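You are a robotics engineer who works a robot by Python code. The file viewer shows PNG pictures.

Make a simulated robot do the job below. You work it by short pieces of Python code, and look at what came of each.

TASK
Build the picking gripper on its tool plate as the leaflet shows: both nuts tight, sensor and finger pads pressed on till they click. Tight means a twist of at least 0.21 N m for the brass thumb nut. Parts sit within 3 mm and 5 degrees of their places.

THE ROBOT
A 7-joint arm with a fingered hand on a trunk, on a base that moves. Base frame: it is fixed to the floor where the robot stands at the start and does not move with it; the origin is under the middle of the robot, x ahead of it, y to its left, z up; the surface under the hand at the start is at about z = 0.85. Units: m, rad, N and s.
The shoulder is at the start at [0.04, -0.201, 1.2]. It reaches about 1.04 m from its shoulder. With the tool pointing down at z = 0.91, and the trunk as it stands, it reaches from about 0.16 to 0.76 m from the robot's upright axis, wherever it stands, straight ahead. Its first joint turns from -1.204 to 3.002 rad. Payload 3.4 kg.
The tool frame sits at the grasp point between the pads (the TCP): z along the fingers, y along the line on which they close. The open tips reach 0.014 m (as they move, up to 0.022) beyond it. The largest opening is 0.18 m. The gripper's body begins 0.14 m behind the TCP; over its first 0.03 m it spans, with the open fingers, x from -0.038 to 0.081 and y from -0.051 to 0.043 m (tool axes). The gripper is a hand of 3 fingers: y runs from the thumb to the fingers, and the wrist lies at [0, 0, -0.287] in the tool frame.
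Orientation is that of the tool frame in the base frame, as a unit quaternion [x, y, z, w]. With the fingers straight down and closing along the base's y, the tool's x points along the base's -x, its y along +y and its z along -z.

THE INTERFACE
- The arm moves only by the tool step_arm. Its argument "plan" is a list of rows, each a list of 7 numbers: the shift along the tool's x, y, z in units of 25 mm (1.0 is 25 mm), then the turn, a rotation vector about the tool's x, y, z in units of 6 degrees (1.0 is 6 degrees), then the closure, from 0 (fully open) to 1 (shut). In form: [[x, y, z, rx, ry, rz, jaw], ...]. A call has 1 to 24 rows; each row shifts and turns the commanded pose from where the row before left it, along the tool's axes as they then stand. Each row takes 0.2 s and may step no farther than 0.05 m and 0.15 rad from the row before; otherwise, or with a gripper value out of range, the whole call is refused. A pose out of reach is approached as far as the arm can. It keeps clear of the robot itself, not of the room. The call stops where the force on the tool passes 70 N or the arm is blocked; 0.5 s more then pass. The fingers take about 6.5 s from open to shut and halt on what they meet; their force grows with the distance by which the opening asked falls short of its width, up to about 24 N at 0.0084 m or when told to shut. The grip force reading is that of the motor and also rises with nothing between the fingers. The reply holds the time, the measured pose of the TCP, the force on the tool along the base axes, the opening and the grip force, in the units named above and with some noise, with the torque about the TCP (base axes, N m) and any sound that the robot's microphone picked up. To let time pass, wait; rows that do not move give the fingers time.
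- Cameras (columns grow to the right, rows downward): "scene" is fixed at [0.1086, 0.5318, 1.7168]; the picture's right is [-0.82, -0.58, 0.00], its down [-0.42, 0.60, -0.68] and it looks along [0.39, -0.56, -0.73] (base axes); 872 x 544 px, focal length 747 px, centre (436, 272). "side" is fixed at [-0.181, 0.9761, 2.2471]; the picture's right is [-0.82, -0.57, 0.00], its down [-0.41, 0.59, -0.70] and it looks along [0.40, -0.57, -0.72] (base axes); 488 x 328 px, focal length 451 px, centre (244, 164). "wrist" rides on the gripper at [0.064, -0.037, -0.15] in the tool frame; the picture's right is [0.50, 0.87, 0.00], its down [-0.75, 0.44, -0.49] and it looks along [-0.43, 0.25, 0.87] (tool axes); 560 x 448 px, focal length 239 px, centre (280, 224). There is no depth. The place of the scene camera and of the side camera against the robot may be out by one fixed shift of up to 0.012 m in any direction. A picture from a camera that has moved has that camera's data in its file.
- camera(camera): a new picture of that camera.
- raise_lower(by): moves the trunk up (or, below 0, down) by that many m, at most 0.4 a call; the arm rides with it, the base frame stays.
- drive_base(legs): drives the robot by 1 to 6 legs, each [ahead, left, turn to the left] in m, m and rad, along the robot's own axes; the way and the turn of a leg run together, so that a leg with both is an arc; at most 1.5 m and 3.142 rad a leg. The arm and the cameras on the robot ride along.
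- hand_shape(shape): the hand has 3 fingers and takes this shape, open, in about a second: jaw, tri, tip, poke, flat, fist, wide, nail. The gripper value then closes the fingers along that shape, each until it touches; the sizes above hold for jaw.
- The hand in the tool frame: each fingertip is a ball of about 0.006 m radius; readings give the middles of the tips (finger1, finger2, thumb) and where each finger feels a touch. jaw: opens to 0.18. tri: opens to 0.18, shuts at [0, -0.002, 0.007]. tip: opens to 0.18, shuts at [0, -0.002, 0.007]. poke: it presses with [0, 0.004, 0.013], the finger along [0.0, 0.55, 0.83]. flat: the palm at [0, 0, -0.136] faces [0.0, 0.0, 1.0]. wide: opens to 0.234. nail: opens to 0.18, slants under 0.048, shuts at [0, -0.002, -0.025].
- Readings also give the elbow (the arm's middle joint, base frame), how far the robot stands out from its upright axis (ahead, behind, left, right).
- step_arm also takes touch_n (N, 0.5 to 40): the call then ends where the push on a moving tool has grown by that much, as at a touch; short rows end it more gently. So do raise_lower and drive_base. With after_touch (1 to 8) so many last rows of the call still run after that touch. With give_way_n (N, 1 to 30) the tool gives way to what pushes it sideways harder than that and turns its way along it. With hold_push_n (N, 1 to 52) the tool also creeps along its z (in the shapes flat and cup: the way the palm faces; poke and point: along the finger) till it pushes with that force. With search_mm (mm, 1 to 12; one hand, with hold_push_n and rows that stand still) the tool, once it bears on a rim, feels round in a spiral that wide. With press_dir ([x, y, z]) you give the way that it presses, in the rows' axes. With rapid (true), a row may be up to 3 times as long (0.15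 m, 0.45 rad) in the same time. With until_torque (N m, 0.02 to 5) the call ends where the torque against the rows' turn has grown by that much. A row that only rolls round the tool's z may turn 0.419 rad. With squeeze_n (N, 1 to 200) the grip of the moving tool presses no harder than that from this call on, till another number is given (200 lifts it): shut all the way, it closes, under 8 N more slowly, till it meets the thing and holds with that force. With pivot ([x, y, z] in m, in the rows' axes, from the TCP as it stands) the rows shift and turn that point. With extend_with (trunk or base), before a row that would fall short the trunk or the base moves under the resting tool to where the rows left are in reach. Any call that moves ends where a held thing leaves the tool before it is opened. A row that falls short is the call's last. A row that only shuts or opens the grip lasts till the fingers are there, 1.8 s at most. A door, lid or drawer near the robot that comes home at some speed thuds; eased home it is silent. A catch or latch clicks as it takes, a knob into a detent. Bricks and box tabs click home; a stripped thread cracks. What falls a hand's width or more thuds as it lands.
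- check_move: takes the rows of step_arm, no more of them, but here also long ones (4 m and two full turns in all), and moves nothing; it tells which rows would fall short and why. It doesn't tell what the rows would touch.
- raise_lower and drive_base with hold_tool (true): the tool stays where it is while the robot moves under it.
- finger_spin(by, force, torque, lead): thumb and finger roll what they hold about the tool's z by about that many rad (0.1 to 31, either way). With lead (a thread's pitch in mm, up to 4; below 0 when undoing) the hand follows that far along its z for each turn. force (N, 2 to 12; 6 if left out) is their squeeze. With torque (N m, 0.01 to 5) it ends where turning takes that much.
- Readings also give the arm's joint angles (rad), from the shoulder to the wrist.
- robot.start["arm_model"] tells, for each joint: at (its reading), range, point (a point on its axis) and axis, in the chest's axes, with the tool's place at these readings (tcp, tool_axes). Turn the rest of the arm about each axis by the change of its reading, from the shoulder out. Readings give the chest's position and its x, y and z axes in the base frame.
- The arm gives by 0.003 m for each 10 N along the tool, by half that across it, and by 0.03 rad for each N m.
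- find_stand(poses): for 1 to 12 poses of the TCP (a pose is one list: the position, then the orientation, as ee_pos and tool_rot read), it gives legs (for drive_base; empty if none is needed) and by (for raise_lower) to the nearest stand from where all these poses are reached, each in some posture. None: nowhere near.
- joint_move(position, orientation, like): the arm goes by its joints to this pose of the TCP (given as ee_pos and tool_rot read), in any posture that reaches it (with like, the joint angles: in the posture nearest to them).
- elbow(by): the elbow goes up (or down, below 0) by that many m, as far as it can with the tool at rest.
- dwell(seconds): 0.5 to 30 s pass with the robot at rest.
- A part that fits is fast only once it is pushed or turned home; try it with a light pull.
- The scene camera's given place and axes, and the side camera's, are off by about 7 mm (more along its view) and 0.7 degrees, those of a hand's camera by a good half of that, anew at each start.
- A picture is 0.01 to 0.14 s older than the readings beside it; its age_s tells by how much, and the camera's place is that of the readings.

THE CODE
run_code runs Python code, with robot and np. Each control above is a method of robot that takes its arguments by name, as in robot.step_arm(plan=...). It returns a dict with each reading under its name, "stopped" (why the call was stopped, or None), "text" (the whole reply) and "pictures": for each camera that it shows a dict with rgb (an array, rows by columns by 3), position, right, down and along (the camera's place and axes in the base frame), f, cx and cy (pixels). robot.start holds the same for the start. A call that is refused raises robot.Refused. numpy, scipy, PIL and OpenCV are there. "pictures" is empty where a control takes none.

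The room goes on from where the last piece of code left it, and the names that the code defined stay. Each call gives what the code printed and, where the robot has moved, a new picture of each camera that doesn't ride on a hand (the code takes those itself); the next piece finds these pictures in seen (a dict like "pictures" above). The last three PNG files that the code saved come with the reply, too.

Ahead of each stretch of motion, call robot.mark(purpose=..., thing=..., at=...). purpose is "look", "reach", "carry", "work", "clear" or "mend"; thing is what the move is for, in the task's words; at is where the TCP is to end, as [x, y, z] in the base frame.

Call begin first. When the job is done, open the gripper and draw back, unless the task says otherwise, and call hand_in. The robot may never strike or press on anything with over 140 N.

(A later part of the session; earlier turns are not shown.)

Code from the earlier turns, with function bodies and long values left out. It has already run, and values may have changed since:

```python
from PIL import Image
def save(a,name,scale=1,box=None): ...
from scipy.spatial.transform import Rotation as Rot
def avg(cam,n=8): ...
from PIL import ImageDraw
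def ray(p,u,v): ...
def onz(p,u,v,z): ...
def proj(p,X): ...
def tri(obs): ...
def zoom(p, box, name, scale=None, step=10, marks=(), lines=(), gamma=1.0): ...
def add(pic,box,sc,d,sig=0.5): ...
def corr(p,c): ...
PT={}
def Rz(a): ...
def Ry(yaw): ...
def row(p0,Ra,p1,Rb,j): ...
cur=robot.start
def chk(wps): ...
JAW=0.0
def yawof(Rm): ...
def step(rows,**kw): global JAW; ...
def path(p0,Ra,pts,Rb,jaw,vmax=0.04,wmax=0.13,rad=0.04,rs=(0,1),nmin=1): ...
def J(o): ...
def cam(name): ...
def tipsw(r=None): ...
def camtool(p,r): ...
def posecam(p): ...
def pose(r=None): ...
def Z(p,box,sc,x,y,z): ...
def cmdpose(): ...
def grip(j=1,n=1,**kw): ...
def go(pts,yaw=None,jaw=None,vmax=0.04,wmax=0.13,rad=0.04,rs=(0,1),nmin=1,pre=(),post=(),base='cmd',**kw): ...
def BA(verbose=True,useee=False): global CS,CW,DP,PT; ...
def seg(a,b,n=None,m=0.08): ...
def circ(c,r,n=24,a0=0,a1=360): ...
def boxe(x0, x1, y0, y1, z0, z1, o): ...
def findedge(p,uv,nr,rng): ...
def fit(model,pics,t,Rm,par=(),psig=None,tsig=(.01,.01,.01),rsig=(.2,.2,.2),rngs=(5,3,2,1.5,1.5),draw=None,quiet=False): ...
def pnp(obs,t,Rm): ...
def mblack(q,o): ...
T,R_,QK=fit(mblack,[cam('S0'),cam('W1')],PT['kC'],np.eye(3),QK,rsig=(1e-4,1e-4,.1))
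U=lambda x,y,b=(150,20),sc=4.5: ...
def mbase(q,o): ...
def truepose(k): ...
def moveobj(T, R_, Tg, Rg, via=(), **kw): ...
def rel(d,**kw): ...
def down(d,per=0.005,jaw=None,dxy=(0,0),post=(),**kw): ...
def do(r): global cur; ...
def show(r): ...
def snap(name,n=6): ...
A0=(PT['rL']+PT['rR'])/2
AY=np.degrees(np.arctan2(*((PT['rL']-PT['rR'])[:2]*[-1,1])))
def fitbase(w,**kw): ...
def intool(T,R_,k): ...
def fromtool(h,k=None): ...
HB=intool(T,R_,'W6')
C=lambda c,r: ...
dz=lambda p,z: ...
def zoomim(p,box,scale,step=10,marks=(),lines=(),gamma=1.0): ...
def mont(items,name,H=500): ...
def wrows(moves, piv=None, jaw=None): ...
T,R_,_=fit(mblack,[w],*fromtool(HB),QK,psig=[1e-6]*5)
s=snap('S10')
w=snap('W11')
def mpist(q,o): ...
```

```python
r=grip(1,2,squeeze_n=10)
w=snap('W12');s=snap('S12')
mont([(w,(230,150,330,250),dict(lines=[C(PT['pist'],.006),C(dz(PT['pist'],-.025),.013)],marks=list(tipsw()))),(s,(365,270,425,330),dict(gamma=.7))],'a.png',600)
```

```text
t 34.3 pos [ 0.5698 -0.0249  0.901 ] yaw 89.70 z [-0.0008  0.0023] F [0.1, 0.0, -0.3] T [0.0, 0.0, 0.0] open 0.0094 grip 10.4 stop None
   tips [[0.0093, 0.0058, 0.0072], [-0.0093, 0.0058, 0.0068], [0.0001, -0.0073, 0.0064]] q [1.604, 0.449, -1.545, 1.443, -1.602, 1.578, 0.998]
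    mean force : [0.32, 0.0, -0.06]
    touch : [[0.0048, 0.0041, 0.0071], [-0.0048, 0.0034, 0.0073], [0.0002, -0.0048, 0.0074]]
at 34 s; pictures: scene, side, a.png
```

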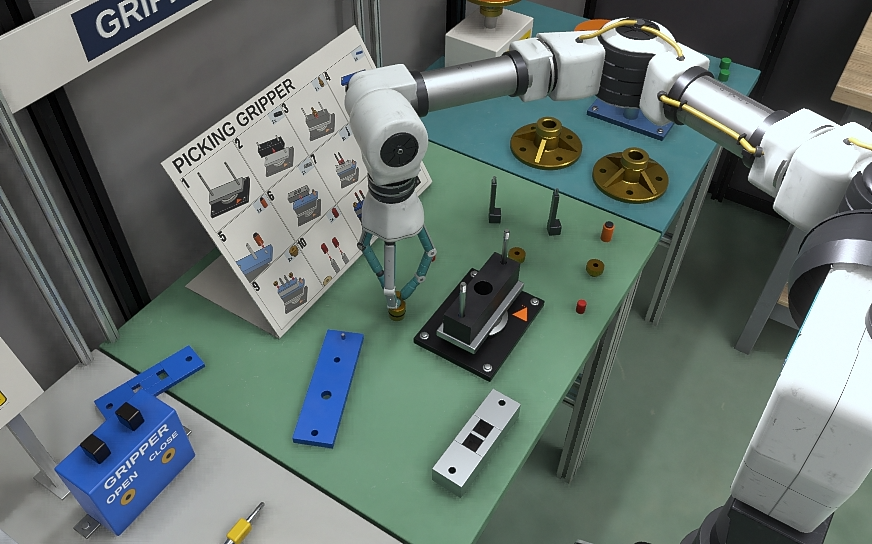

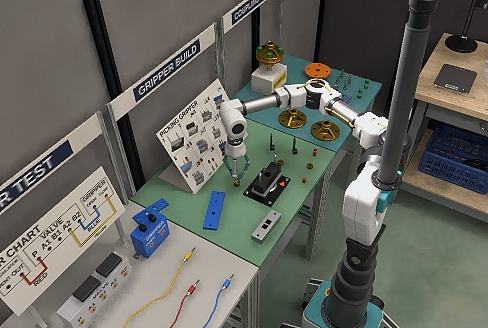

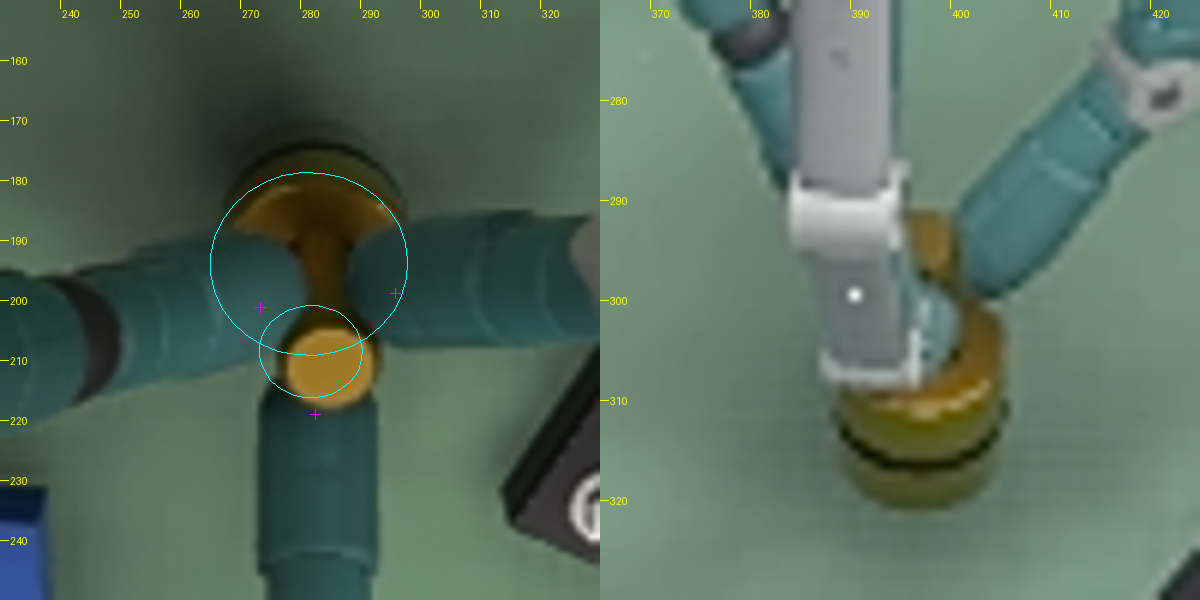

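```python
robot.mark(purpose='carry',thing='brass piston',at=[0.459,-0.0845,0.946])
go([[None,None,1.005],[0.459,-0.0845,1.005],[0.459,-0.0845,0.987]],90,vmax=0.022,rad=0.04)
w=snap('W13');s=snap('S13')
TK,RK,_=fit(mblack,[cam('S10')],[A0[0],A0[1],.9302],Rz(AY),QK,psig=[1e-6]*5,tsig=(.002,.002,1e-5),rsig=(1e-4,1e-4,.01),rngs=(3,2,1.5,1.5))
Tk,Rk,_=fit(mblack,[w],[A0[0],A0[1],.9302],Rz(AY),QK,psig=[1e-6]*5,tsig=(.002,.002,.0005),rsig=(1e-4,1e-4,.01),rngs=(3,2,1.5,1.5))
p,Rm=pose();top=p+Rm@[0,.001,.001]
L=[C(top,.005),C(dz(top,-.026),.0122),C(dz(top,-.049),.0122),C(Tk,.0134)]
mont([(w,(250,155,320,225),dict(lines=L,gamma=.5)),(w,(250,155,320,225),dict(gamma=.5)),(s,(455,245,515,305),dict(gamma=.5,lines=L))],'a.png',520)
```

```text
t 37.6 pos [ 0.459  -0.0854  0.9874] yaw 90.25 z [-0.0026 -0.0012] F [0.1, 0.4, -1.0] T [0.01, 0.02, 0.0] open 0.009 grip 10.3 stop None
   tips [[0.0093, 0.0058, 0.0072], [-0.009, 0.005, 0.007], [-0.0001, -0.0088, 0.0072]] q [1.707, 0.688, -1.461, 1.866, -1.471, 1.703, 1.185]
    touch : [[0.0044, 0.0031, 0.0068], [-0.0056, 0.0041, 0.0077], [0.0003, -0.0039, 0.0068]]
   err mm [ 0.  -0.9  0.4]
fit [ 0.4585 -0.0849  0.9302] rot deg [ 3.07 -0.   -0.  ] par [0.0218 0.0721 0.0391 0.0044 0.0134] sd [0.04 0.06 0.01 0.1  0.1  0.96 0.   0.   0.   0.   0.  ] med 0.11 n 236
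fit [ 0.4582 -0.085   0.9313] rot deg [ 3.18  0.   -0.  ] par [0.0218 0.0721 0.0391 0.0044 0.0134] sd [0.04 0.04 0.13 0.1  0.1  0.86 0.   0.   0.   0.   0.  ] med 0.25 n 193
at 38 s; pictures: scene, side, a.png
```

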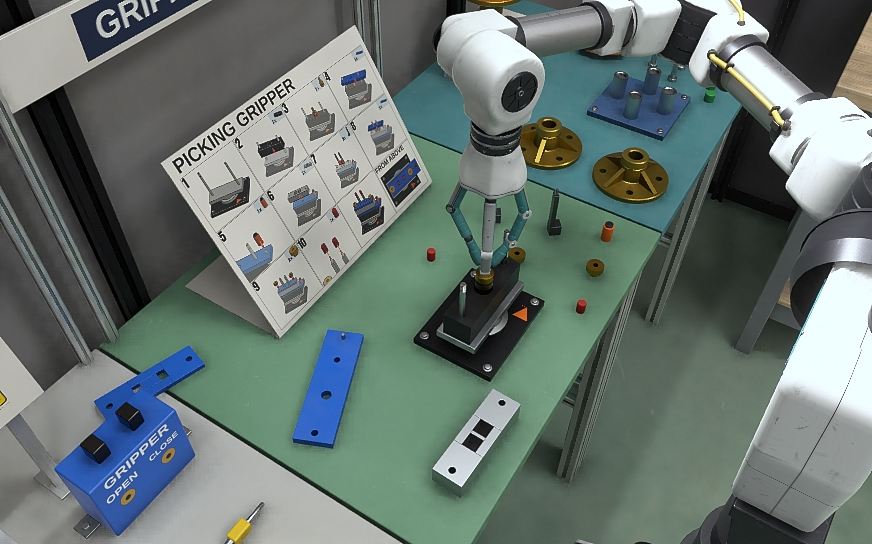

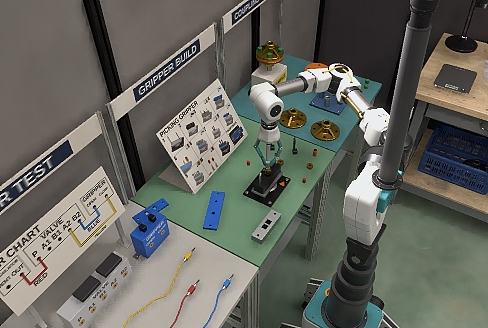

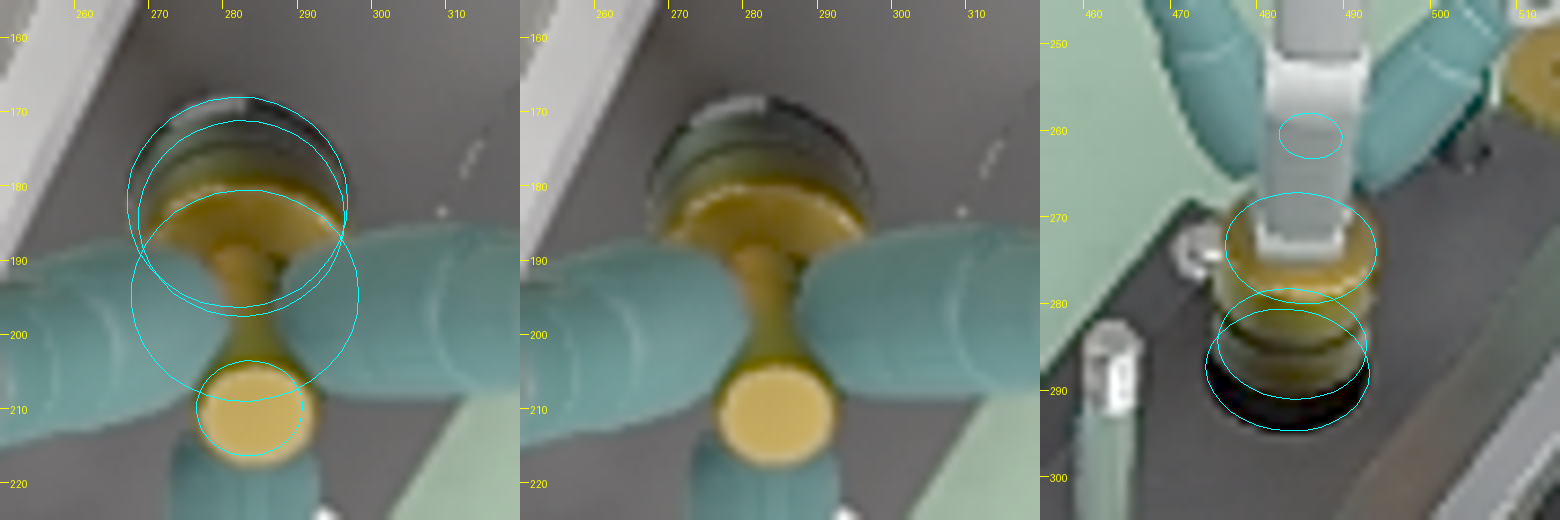

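```python
r=step(wrows([(0,.0003,-.003)]+[(0,0,-.0035)]*3+[(0,0,-.0045)]*7),touch_n=4)
w=snap('W14');s=snap('S14')
mont([(w,(240,165,330,245),dict(gamma=.5)),(s,(455,255,515,315),dict(gamma=.5))],'a.png',450)
```

```text
t 40.2 pos [ 0.4589 -0.0847  0.9435] yaw 90.20 z [-0.0059 -0.0007] F [0.1, 0.1, 1.3] T [0.0, 0.02, 0.02] open 0.0091 grip 10.2 stop None
   tips [[0.0093, 0.0058, 0.0072], [-0.0093, 0.0059, 0.0063], [-0.0002, -0.0078, 0.007]] q [1.642, 0.691, -1.494, 1.881, -1.541, 1.649, 1.187]
    touch : [[0.0061, 0.0045, 0.0069], [-0.006, 0.0038, 0.0078], [0.0001, -0.005, 0.0066]]
at 40 s; pictures: scene, side, a.png
```

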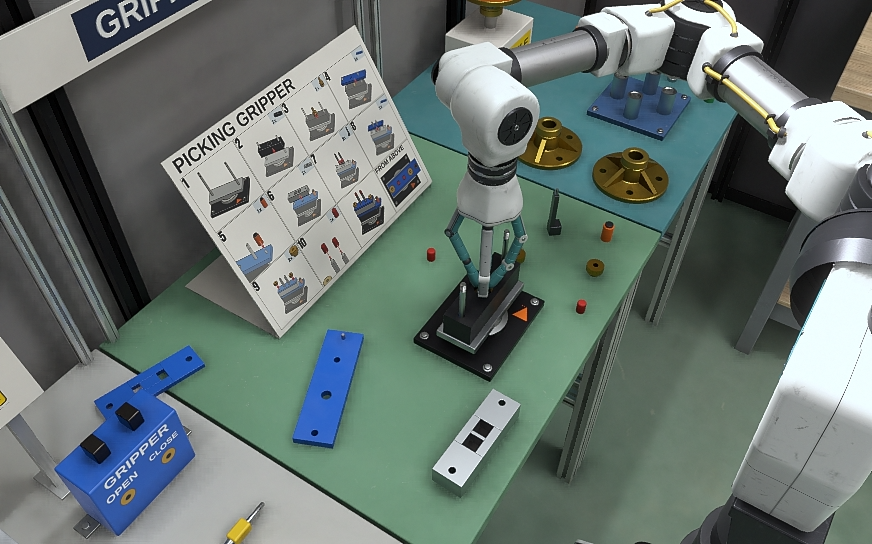

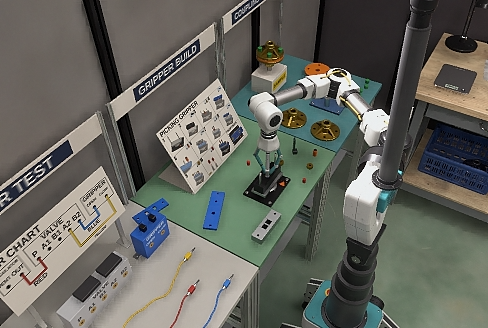

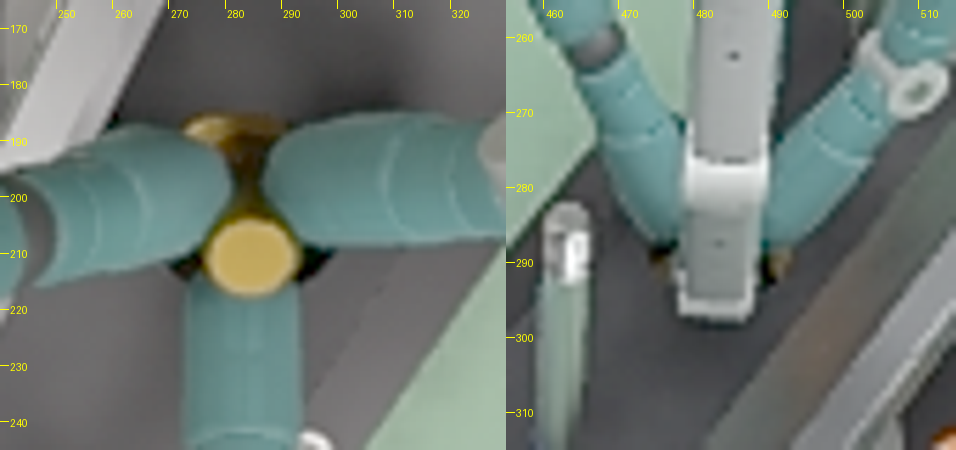

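```python
robot.mark(purpose='clear',thing='brass piston',at=[0.459,-0.0847,1.03])
grip(J(0.022),squeeze_n=200)
def mlong(q,o):
    hw,y0,y1,h,rh,rb=q
    return boxe(-hw,hw,y0,y1,-h,0,o)+[circ((0,.06,0),rh),circ((0,-.06,0),rh),circ((0,0,0),rb)]
TL,RL,QL=fit(mlong,[cam('S0'),cam('W1'),cam('W0')],PT['lC'],Rz(26.4),[.0268,-.1115,.072,.0108,.0044,.007],rsig=(1e-4,1e-4,.1),rngs=(3,2,1.5,1.5))
g=TL+RL@[-0.012,(QL[1]+QL[2])/2-0.0003,0];print(g)
robot.mark(purpose='reach',thing='long blue plate',at=[g[0],g[1],0.865])
go([[None,None,1.04],[g[0],g[1],1.04],[g[0],g[1],0.915]],116.4,lambda u:J(0.03) if u<0.12 else J(0.098),vmax=0.033,rad=0.06,rs=(0.2,0.95))
w=snap('W15');s=snap('S15')
T,R_,_=fit(mlong,[w],TL,RL,QL,psig=[1e-6]*6,rsig=(1e-4,1e-4,.1),draw='a.png')
```

```text
t 41.8 pos [ 0.4592 -0.0849  0.9445] yaw 90.17 z [-0.0011 -0.0003] F [3.0, -0.3, 3.2] T [0.02, -0.08, 0.01] open 0.0248 grip 16.1 stop None
   tips [[0.0112, 0.0059, 0.0045], [-0.011, 0.0068, 0.0049], [0.0003, -0.0174, 0.007]] q [1.642, 0.693, -1.492, 1.878, -1.541, 1.648, 1.183]
    mean force : [-0.91, 0.15, 4.23]
    touch : [[0.0053, 0.0027, 0.0054], [-0.0057, 0.0035, 0.0054], [0.0026, -0.018, 0.0129]]
fit [0.5563 0.1514 0.8617] rot deg [26.38 -0.   -0.  ] par [ 0.0268 -0.1115  0.0722  0.0107  0.0043  0.0069] sd [0.04 0.05 0.07 0.1  0.1  0.48 0.03 0.07 0.09 0.17 0.04 0.06] med 0.11 n 657
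[0.5544 0.1282 0.8617]
t 45.3 pos [0.5522 0.128  0.9143] yaw 116.18 z [-0.0046 -0.    ] F [0.2, 0.2, -0.2] T [-0.04, -0.01, 0.01] open 0.0982 grip 0.0 stop None
   tips [[0.0473, 0.0263, 0.0072], [-0.0486, 0.0268, 0.0072], [-0.0004, -0.0563, 0.008]] q [1.634, 0.094, -1.55, 1.213, -1.58, 1.588, 0.661]
   err mm [-2.2275 -0.2237 -0.7   ]
fit [0.556  0.1511 0.8604] rot deg [26.47 -0.    0.  ] par [ 0.0268 -0.1115  0.0722  0.0107  0.0043  0.0069] sd [0.04 0.04 0.1  0.1  0.1  0.61 0.   0.   0.   0.   0.   0.  ] med 0.13 n 160
at 45 s; pictures: scene, side, a.png
```

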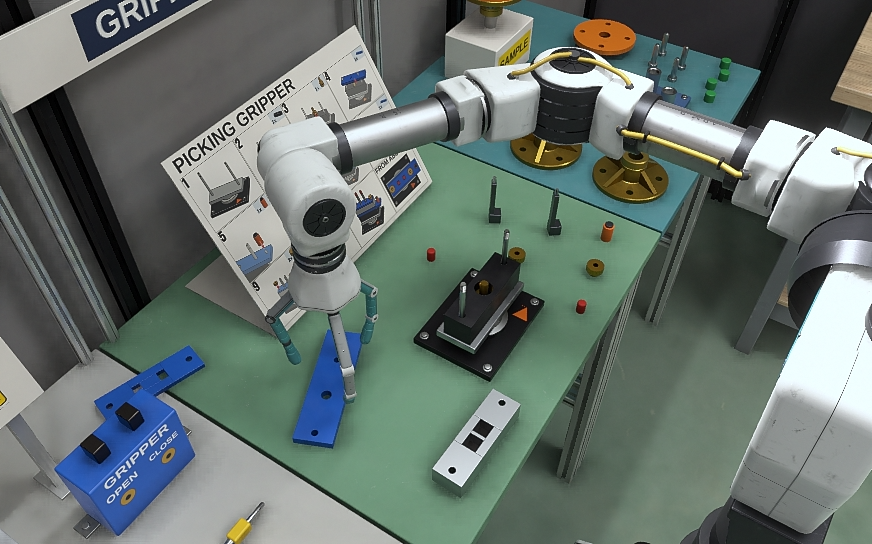

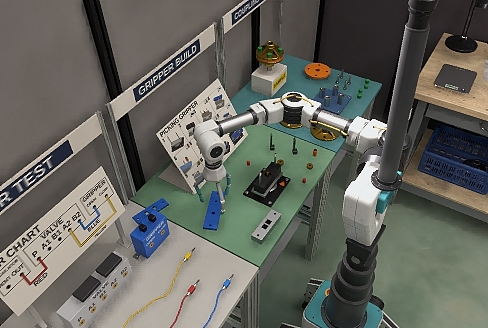

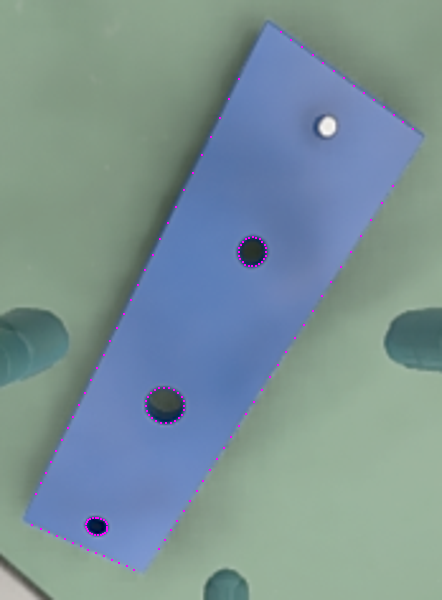

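```python
top=np.array([TK[0],TK[1],0.9404])
mont([(s,(465,268,505,308),dict(gamma=.5,lines=[C(top,.0055),C(TK,.0134)]))],'b.png',300)
r=step(wrows([(0,0,-.005)]*9+[(0,0,-.002)]*5+[(0,0,.0007)]),touch_n=3,after_touch=1)
print(cmdpose()[0])
w=snap('W16')
T,R_,_=fit(mlong,[w],TL,RL,QL,psig=[1e-6]*6,rsig=(1e-4,1e-4,.1));print(intool(T,R_,'W16')[0])
```

```text
t 49.6 pos [0.5516 0.1278 0.8642] yaw 116.22 z [-0.0038  0.0013] F [-0.2, 0.0, 0.1] T [-0.01, 0.01, 0.02] open 0.0983 grip 0.0 stop None
   tips [[0.048, 0.0276, 0.0071], [-0.0486, 0.0268, 0.0072], [-0.0004, -0.0546, 0.008]] q [1.567, 0.093, -1.588, 1.208, -1.625, 1.524, 0.66]
    a touch in row 14; it went on from row 15 : 
[0.5533 0.1276 0.8645]
fit [0.5559 0.1511 0.861 ] rot deg [26.52 -0.    0.  ] par [ 0.0268 -0.1115  0.0722  0.0107  0.0043  0.0069] sd [0.03 0.03 0.06 0.1  0.1  0.5  0.   0.   0.   0.   0.   0.  ] med 0.13 n 160
[-0.019  -0.0142  0.0032]
at 50 s; pictures: scene, side, b.png
```

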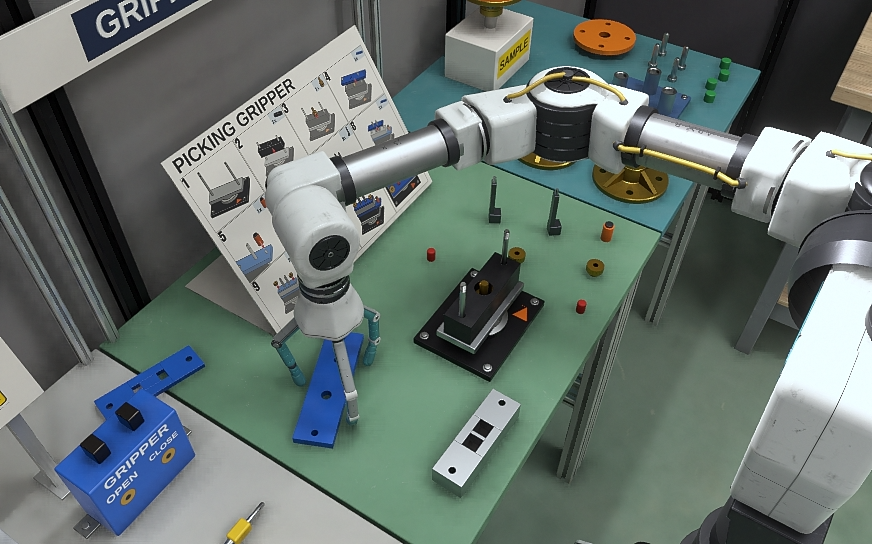

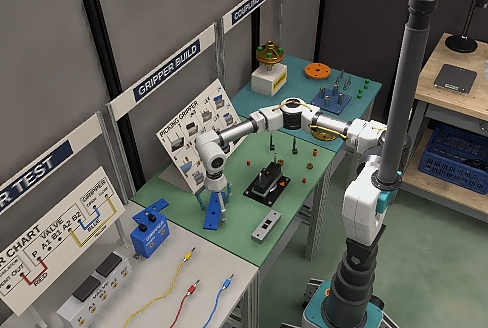

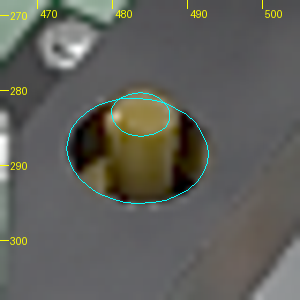

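```python
r=grip(J(0.062),2)
w=snap('W17')
T,R_,_=fit(mlong,[w],T,R_,QL,psig=[1e-6]*6,draw='a.png');HL=intool(T,R_,'W17');print(HL[0])
```

```text
t 51.2 pos [0.5533 0.1275 0.8637] yaw 116.09 z [-0.0037  0.0018] F [-0.2, -0.4, -0.1] T [-0.04, 0.0, 0.02] open 0.0599 grip 2.7 stop None
   tips [[0.0188, 0.0206, 0.0052], [-0.0177, 0.0202, 0.0048], [0.0002, -0.043, 0.0074]] q [1.567, 0.094, -1.588, 1.206, -1.625, 1.524, 0.66]
    mean force : [0.34, -0.01, 0.11]
    touch : [[0.0188, 0.0155, 0.0054], [-0.0173, 0.0146, 0.005], [0.0002, -0.039, 0.0068]]
fit [0.5549 0.1506 0.8603] rot deg [26.4  -0.04  0.34] par [ 0.0268 -0.1115  0.0722  0.0107  0.0043  0.0069] sd [0.03 0.04 0.06 1.86 3.31 0.4  0.   0.   0.   0.   0.   0.  ] med 0.15 n 206
[-0.0201 -0.0116  0.0034]
at 51 s; pictures: scene, side, a.png
```

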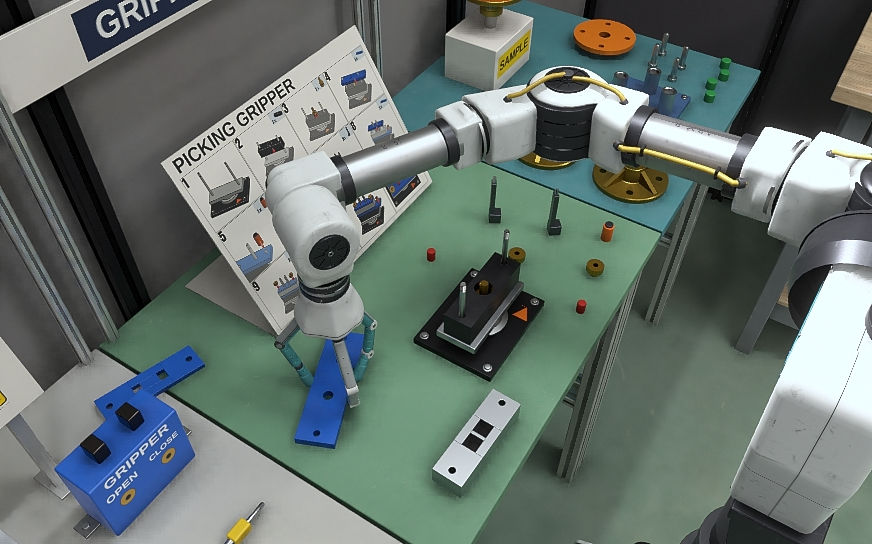

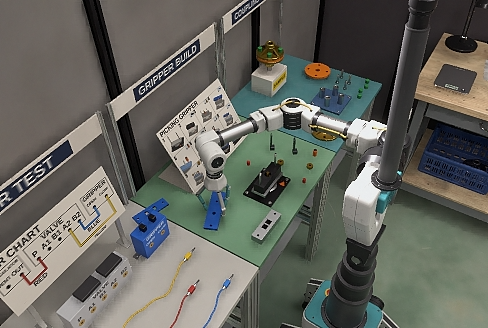

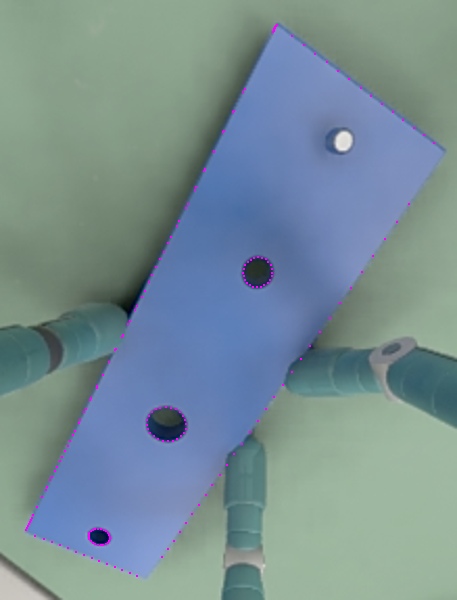

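```python
r=step([[0,0,0,2.2/6,0,0,J(0.062)],[0,0,0,0,0,0,J(0.055)],[0,0,0,0,0,0,J(0.055)]],pivot=[0,-0.043,0.0074])
w=snap('W17')
T,R_,_=fit(mlong,[w],T,R_,QL,psig=[1e-6]*6);HL=intool(T,R_,'W17');print(HL[0]);print(tipsw())
```

```text
t 53.5 pos [0.5535 0.127  0.8619] yaw 116.71 z [0.0339 0.0163] F [-0.5, -0.4, 2.2] T [-0.02, 0.02, 0.01] open 0.0571 grip 6.9 stop None
   tips [[0.0147, 0.0183, 0.004], [-0.0137, 0.0184, 0.004], [0.0003, -0.0419, 0.0073]] q [1.569, 0.115, -1.592, 1.257, -1.651, 1.494, 0.681]
    mean force : [-0.41, 0.05, 1.0]
    touch : [[0.0144, 0.015, 0.0038], [-0.0131, 0.0147, 0.0041], [0.0002, -0.0392, 0.0071]]
fit [0.5552 0.1508 0.8605] rot deg [26.94 -0.29  0.35] par [ 0.0268 -0.1115  0.0722  0.0107  0.0043  0.0069] sd [0.03 0.04 0.07 2.31 4.64 0.51 0.   0.   0.   0.   0.   0.  ] med 0.13 n 159
[-0.0205 -0.0122  0.0019]
[[0.5439 0.1057 0.8572]
 [0.5311 0.131  0.8572]
 [0.5913 0.1457 0.8562]]
at 53 s; pictures: scene, side
```

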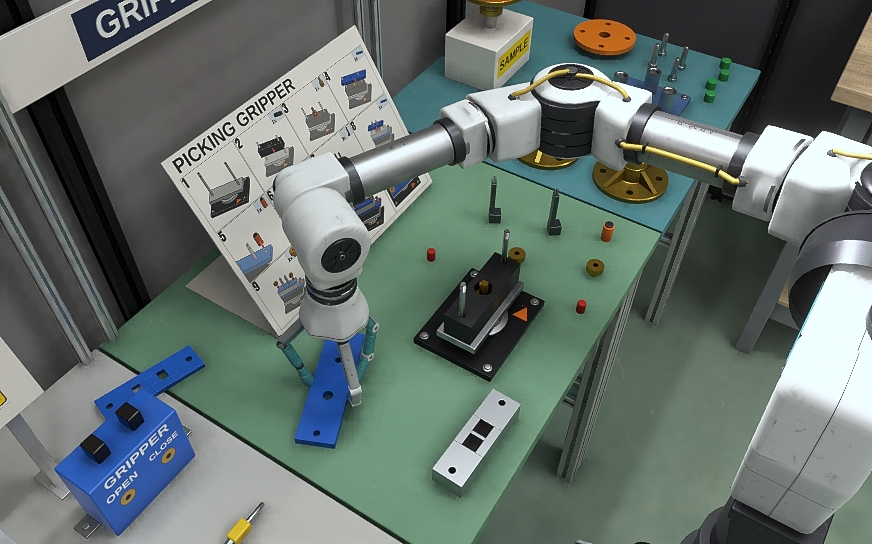

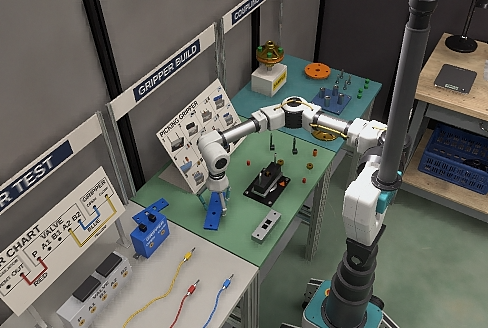

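```python
r=step([[0,0,0,0.8/6,0,0,J(0.051)],[0,0,0,0,0,0,J(0.051)]],pivot=[0,-0.042,0.0074]);print(tipsw())
robot.mark(purpose='carry',thing='long blue plate',at=[0.447,-0.105,0.943])
if cur['grasp_force']>8 and tipsw()[:,2].max()<0.859:
    rel([0,0,0.04],vmax=0.012)
w=snap('W18');s=snap('S18')
T,R_,_=fit(mlong,[w],*fromtool(HL),QL,psig=[1e-6]*6,draw='a.png');HL=intool(T,R_,'W18');print(HL[0])
```

```text
t 54.5 pos [0.5521 0.1279 0.8625] yaw 116.51 z [0.0409 0.0222] F [1.5, 0.4, 2.7] T [0.0, 0.02, -0.04] open 0.0562 grip 16.9 stop None
   tips [[0.012, 0.0182, 0.0035], [-0.0122, 0.0183, 0.0034], [0.0003, -0.0419, 0.0073]] q [1.567, 0.12, -1.592, 1.271, -1.658, 1.485, 0.693]
    touch : [[0.0122, 0.015, 0.0042], [-0.0121, 0.0146, 0.0045], [-0.0006, -0.0391, 0.0074]]
[[0.5413 0.1091 0.8581]
 [0.5304 0.1307 0.8583]
 [0.59   0.1465 0.8572]]
t 57.0 pos [0.5531 0.1271 0.9024] yaw 116.52 z [0.0396 0.0234] F [-0.6, -0.2, -2.7] T [-0.01, 0.03, 0.01] open 0.0569 grip 17.6 stop None
   tips [[0.0138, 0.018, 0.0024], [-0.0118, 0.0175, 0.004], [0.0001, -0.0431, 0.0071]] q [1.62, 0.122, -1.56, 1.279, -1.62, 1.538, 0.695]
    touch : [[0.0127, 0.0131, 0.0041], [-0.0117, 0.014, 0.0036], [0.0003, -0.0406, 0.0069]]
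   err mm [ 0.6063 -0.5296 -0.0816]
fit [0.5554 0.1509 0.9011] rot deg [27.1  -0.45  0.35] par [ 0.0268 -0.1115  0.0722  0.0107  0.0043  0.0069] sd [0.04 0.04 0.07 2.4  4.96 0.53 0.   0.   0.   0.   0.   0.  ] med 0.16 n 155
[-0.0203 -0.0126  0.002 ]
at 57 s; pictures: scene, side, a.png
```

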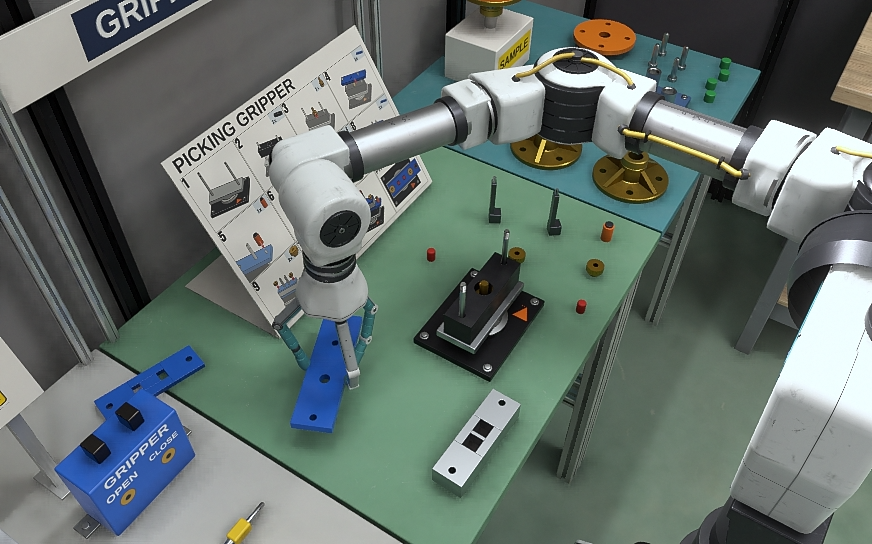

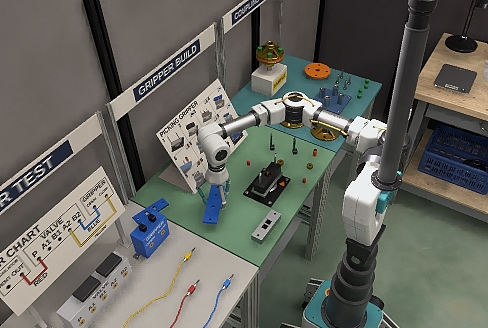

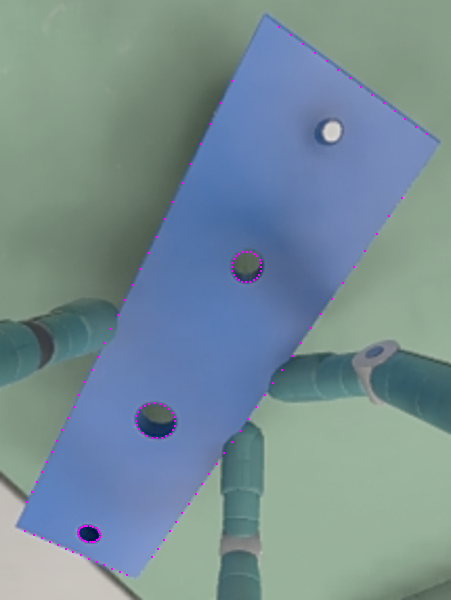

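```python
AC=np.array([0.4580,-0.0846,0]);AY=3.05
def carry(T,R_,Tg,Rg,zc,**kw):
    Tg=np.array(Tg);return moveobj(T,R_,Tg,Rg,via=[(T[0]-Tg[0],T[1]-Tg[1],zc-Tg[2])+(pose()[0]-T)-(Rg@R_.T)@(pose()[0]-T),(0,0,zc-Tg[2])],**kw)
carry(T,R_,dz(AC,1.0095),Rz(AY),1.04,vmax=0.028,rad=0.06,rs=(0.15,0.85))
w=snap('W19');s=snap('S19')
T,R_,_=fit(mlong,[w],*fromtool(HL),QL,psig=[1e-6]*6);HL=intool(T,R_,'W19');print(HL[0])
fit(mlong,[s],T,R_,QL,psig=[1e-6]*6,tsig=(.01,.01,.0001))
e=fitbase(w)
def around(p,X,h): 
    u,v=proj(p,X);return (int(u-h),int(v-h),int(u-h)+2*h,int(v-h)+2*h)
def rodview(w,T,R_,h,name='a.png'):
    it=[]
    for sgn,n in((-1,'rR'),(1,'rL')):
        c=T+R_@[0,sgn*.06,0];t=c+R_[:,2]*(PT[n][2]-c[2])
        it.append((w,around(w,c,15),dict(gamma=.6,lines=[C(c,.0044),C(t,.003)])))
    it.insert(1,(w,it[0][1],dict(gamma=.6)))
    mont(it,name,420)
rodview(w,T,R_,QL[3])
```

```text
t 60.9 pos [ 0.4468 -0.1044  1.0092] yaw 92.16 z [0.0552 0.0084] F [0.1, -0.8, -3.6] T [0.01, 0.05, 0.0] open 0.0568 grip 16.1 stop None
   tips [[0.0119, 0.0184, 0.004], [-0.0118, 0.0184, 0.003], [0.0001, -0.0431, 0.0071]] q [1.733, 0.756, -1.41, 1.958, -1.471, 1.728, 1.176]
    touch : [[0.0113, 0.014, 0.0036], [-0.0119, 0.014, 0.0032], [0.0, -0.0403, 0.0084]]
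   err mm [ 1.1302  0.1321 -1.0538]
fit [ 0.4589 -0.0841  1.0088] rot deg [ 2.58  0.54 -0.15] par [ 0.0268 -0.1115  0.0722  0.0107  0.0043  0.0069] sd [0.03 0.04 0.07 1.33 5.32 0.55 0.   0.   0.   0.   0.   0.  ] med 0.16 n 156
[-0.0198 -0.0128  0.0012]
fit [ 0.4593 -0.0835  1.0088] rot deg [2.63 0.65 0.28] par [ 0.0268 -0.1115  0.0722  0.0107  0.0043  0.0069] sd [0.07 0.11 0.1  1.2  4.69 1.02 0.   0.   0.   0.   0.   0.  ] med 0.15 n 214
base seen off by mm [ 0.03 -0.84 -0.02]
at 61 s; pictures: scene, side, a.png
```

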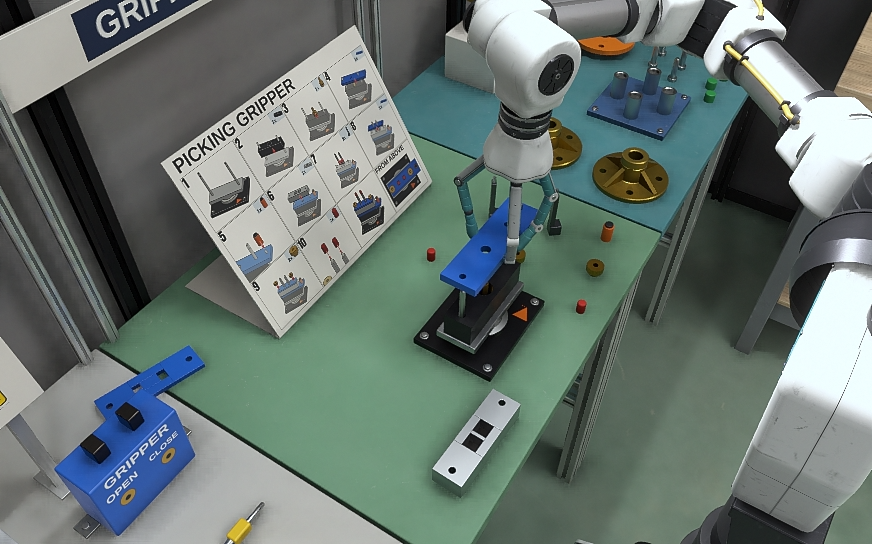

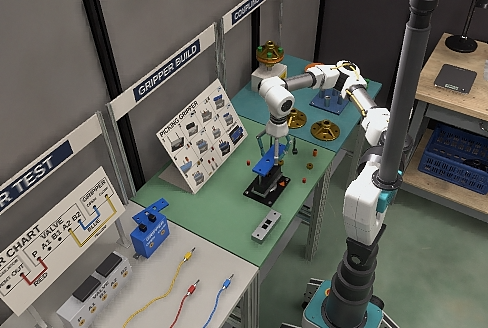

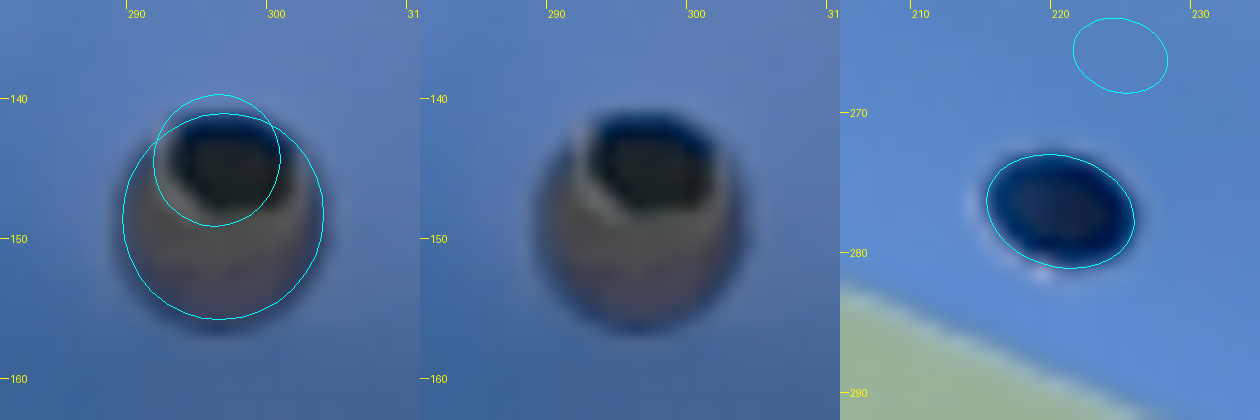

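```python
r=step(wrows([(-.0006,-.0007,-.001,-.5,0,.45),(0,0,-.002),(0,0,-.003),(0,0,-.003),(0,0,-.003),(0,0,-.003),(0,0,-.003)]+[(0,0,-.0048)]*11,T),touch_n=5)
w=snap('W20');s=snap('S20')
T,R_,_=fit(mlong,[w],*fromtool(HL),QL,psig=[1e-6]*6,draw='a.png');print(intool(T,R_,'W20')[0])
```

```text
t 65.2 pos [ 0.445  -0.106   0.9436] yaw 92.68 z [0.0568 0.001 ] F [-1.2, 0.2, -1.3] T [0.06, 0.05, -0.01] open 0.0571 grip 17.4 stop stopped in row 18: the force on the tool changed by as much as was asked; the commanded pose now lies on the row's line, as far along as the tool got
   tips [[0.0116, 0.0186, 0.0028], [-0.0118, 0.0184, 0.003], [0.0001, -0.0431, 0.0071]] q [1.644, 0.771, -1.478, 1.993, -1.581, 1.637, 1.173]
    touch : [[0.0115, 0.0137, 0.0037], [-0.0124, 0.0137, 0.0039], [0.0003, -0.0408, 0.0068]]
fit [ 0.4573 -0.0857  0.9431] rot deg [ 2.91  0.1  -0.01] par [ 0.0268 -0.1115  0.0722  0.0107  0.0043  0.0069] sd [0.04 0.04 0.08 1.39 5.25 0.59 0.   0.   0.   0.   0.   0.  ] med 0.2 n 146
[-0.0197 -0.0132  0.0012]
at 65 s; pictures: scene, side, a.png
```

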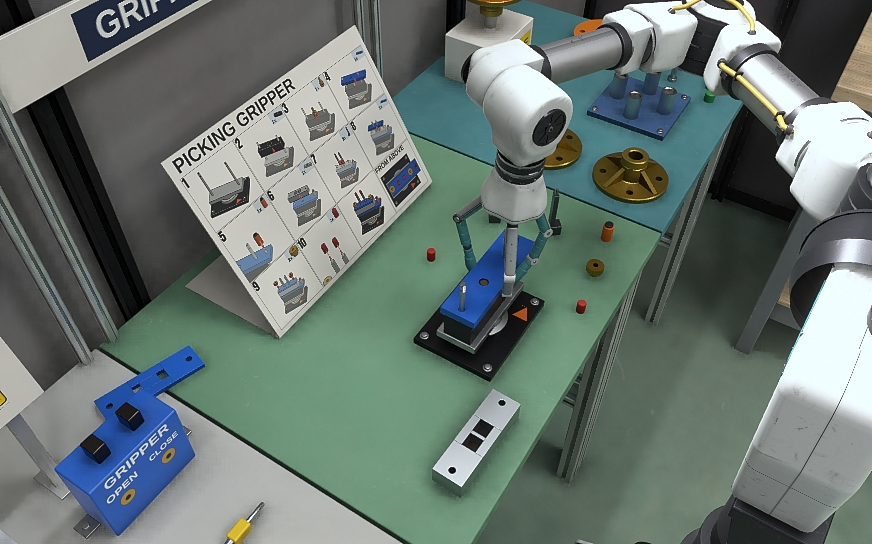

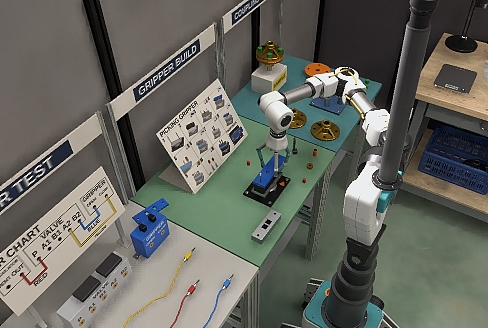

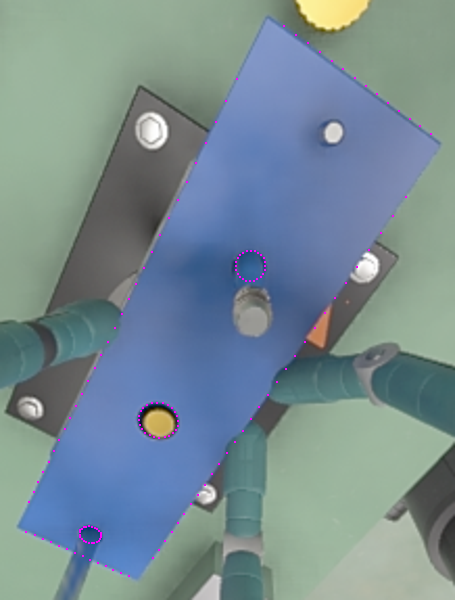

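```python
s0=cam('S0');sb=onz(s0,606.1,238.5,.85);print(sb,[ (z,onz(s0,609.3,223.9,z)) for z in(.885,.89)])
robot.mark(purpose='clear',thing='long blue plate',at=[0.445,-0.106,1.03])
grip(J(0.092))
robot.mark(purpose='reach',thing='orange sensor',at=[sb[0],sb[1],0.88])
go([[None,None,1.035],[sb[0],sb[1],1.035],[sb[0],sb[1],0.93]],90,lambda u:J(0.092) if u<0.12 else J(0.036),vmax=0.035,rad=0.06,rs=(0.2,0.95))
w=snap('W21');s=snap('S21')
T,R_,_=fit(mlong,[s],dz(AC,.9412),Rz(AY),QL,psig=[1e-6]*6,tsig=(.0003,.0003,.003),rngs=(3,2,1.5,1.5))
L=[C(sb,.0085),C(dz(sb,.032),.0085),C(dz(sb,.037),.0065)]
mont([(w,around(w,dz(sb,.02),30),dict(lines=L)),(w,around(w,dz(sb,.02),30)),(s0,around(s0,dz(sb,.02),16),dict(lines=L))],'a.png',480)
```

```text
[ 0.387  -0.3622  0.85  ] [(0.885, array([ 0.3872, -0.3602,  0.885 ])), (0.89, array([ 0.3855, -0.3548,  0.89  ]))]
t 67.1 pos [ 0.4453 -0.1057  0.9444] yaw 92.65 z [0.0588 0.0018] F [-0.2, -0.3, 0.2] T [-0.01, 0.0, 0.02] open 0.0919 grip 0.0 stop None
   tips [[0.0445, 0.0263, 0.0061], [-0.045, 0.026, 0.0065], [-0.0009, -0.0526, 0.0066]] q [1.644, 0.773, -1.478, 1.998, -1.583, 1.637, 1.176]
    mean force : [-0.02, 0.07, -0.37]
t 70.6 pos [ 0.3873 -0.3622  0.9312] yaw 90.05 z [ 0.0009 -0.0028] F [0.2, 0.3, 0.3] T [0.02, -0.02, 0.0] open 0.0371 grip 0.1 stop None
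   tips [[0.0211, 0.0115, 0.0067], [-0.0207, 0.0121, 0.0068], [-0.0002, -0.0241, 0.0069]] q [1.529, 1.471, -1.4, 2.061, -1.557, 1.637, 0.588]
   err mm [ 0.2652 -0.0097  1.2   ]
fit [ 0.4581 -0.0845  0.943 ] rot deg [ 3.09 -0.17  0.29] par [ 0.0268 -0.1115  0.0722  0.0107  0.0043  0.0069] sd [0.15 0.26 0.33 1.35 4.78 0.9  0.   0.   0.   0.   0.   0.  ] med 0.13 n 225
at 71 s; pictures: scene, side, a.png
```

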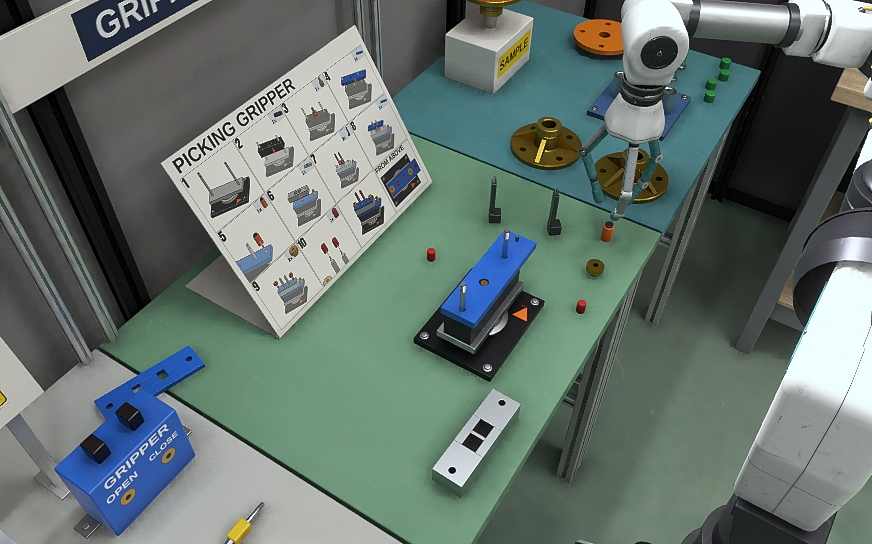

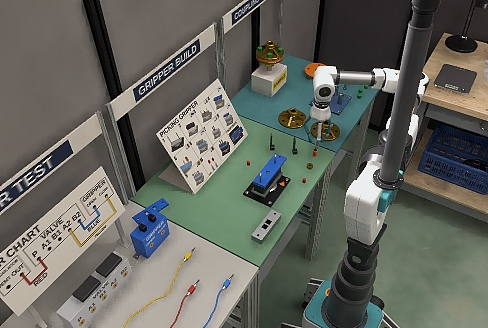

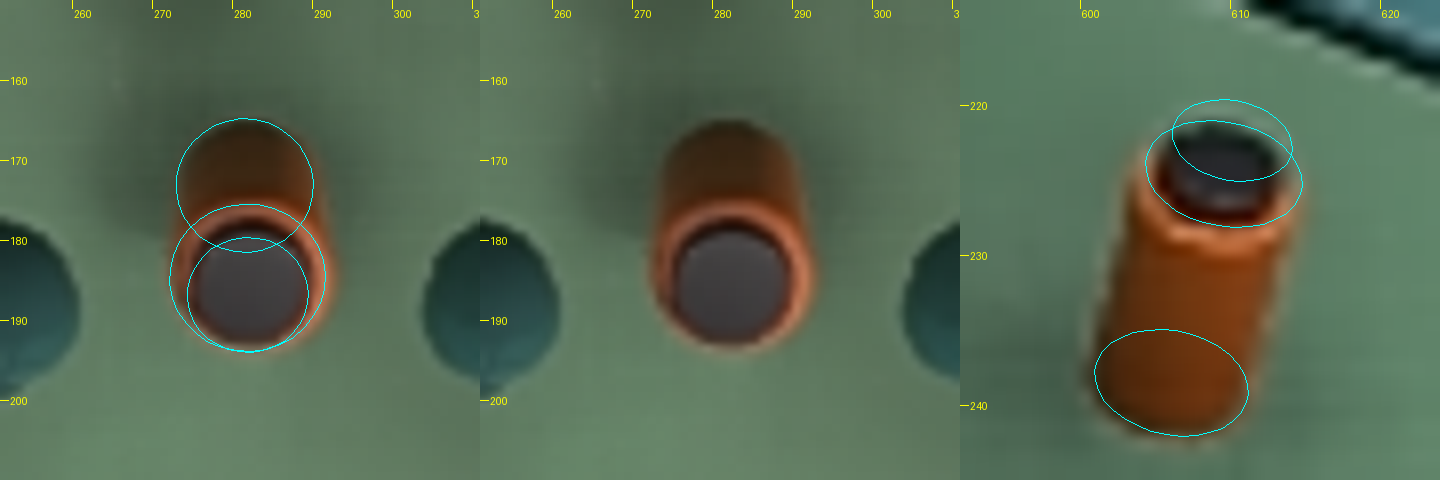

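```python
TLA,RLA=T,R_
go([0.3872,-0.3621,0.8755],90,J(0.032),vmax=0.018)
w=snap('W22');u=proj(w,dz(sb,.015));px=w['rgb'][int(u[1])-6,int(u[0])];print(px)
if px[0]>1.5*px[1]:
    r=grip(1,2,squeeze_n=18)
w=snap('W23');s=snap('S23')
sb=np.array([0.3868,-0.3623,.85]);L=[C(sb,.009),C(dz(sb,.030),.009),C(dz(sb,.033),.0062)]
mont([(w,around(w,dz(sb,.02),30),dict(lines=L,gamma=.7)),(s,around(s,dz(sb,.02),20),dict(lines=L))],'a.png',480)
```

```text
t 72.2 pos [ 0.3877 -0.3629  0.8748] yaw 90.05 z [ 0.002  -0.0051] F [-0.8, -0.6, 0.9] T [-0.01, 0.01, -0.01] open 0.0322 grip 0.1 stop None
   tips [[0.0194, 0.0108, 0.007], [-0.019, 0.0112, 0.0074], [-0.0003, -0.0214, 0.0072]] q [1.433, 1.47, -1.449, 2.058, -1.634, 1.511, 0.588]
   err mm [ 0.5 -0.8 -0.7]
[55 30 10]
t 73.7 pos [ 0.3876 -0.3625  0.8746] yaw 90.06 z [ 0.0021 -0.0049] F [0.5, 0.2, -0.1] T [0.02, -0.02, 0.01] open 0.0152 grip 17.5 stop None
   tips [[0.012, 0.0062, 0.0059], [-0.0105, 0.0072, 0.0073], [-0.0001, -0.0099, 0.0063]] q [1.433, 1.47, -1.45, 2.059, -1.635, 1.511, 0.59]
    mean force : [0.08, -0.08, 0.13]
    touch : [[0.0086, 0.006, 0.0058], [-0.0081, 0.0046, 0.0064], [0.0004, -0.0074, 0.0059]]
at 74 s; pictures: scene, side, a.png
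```

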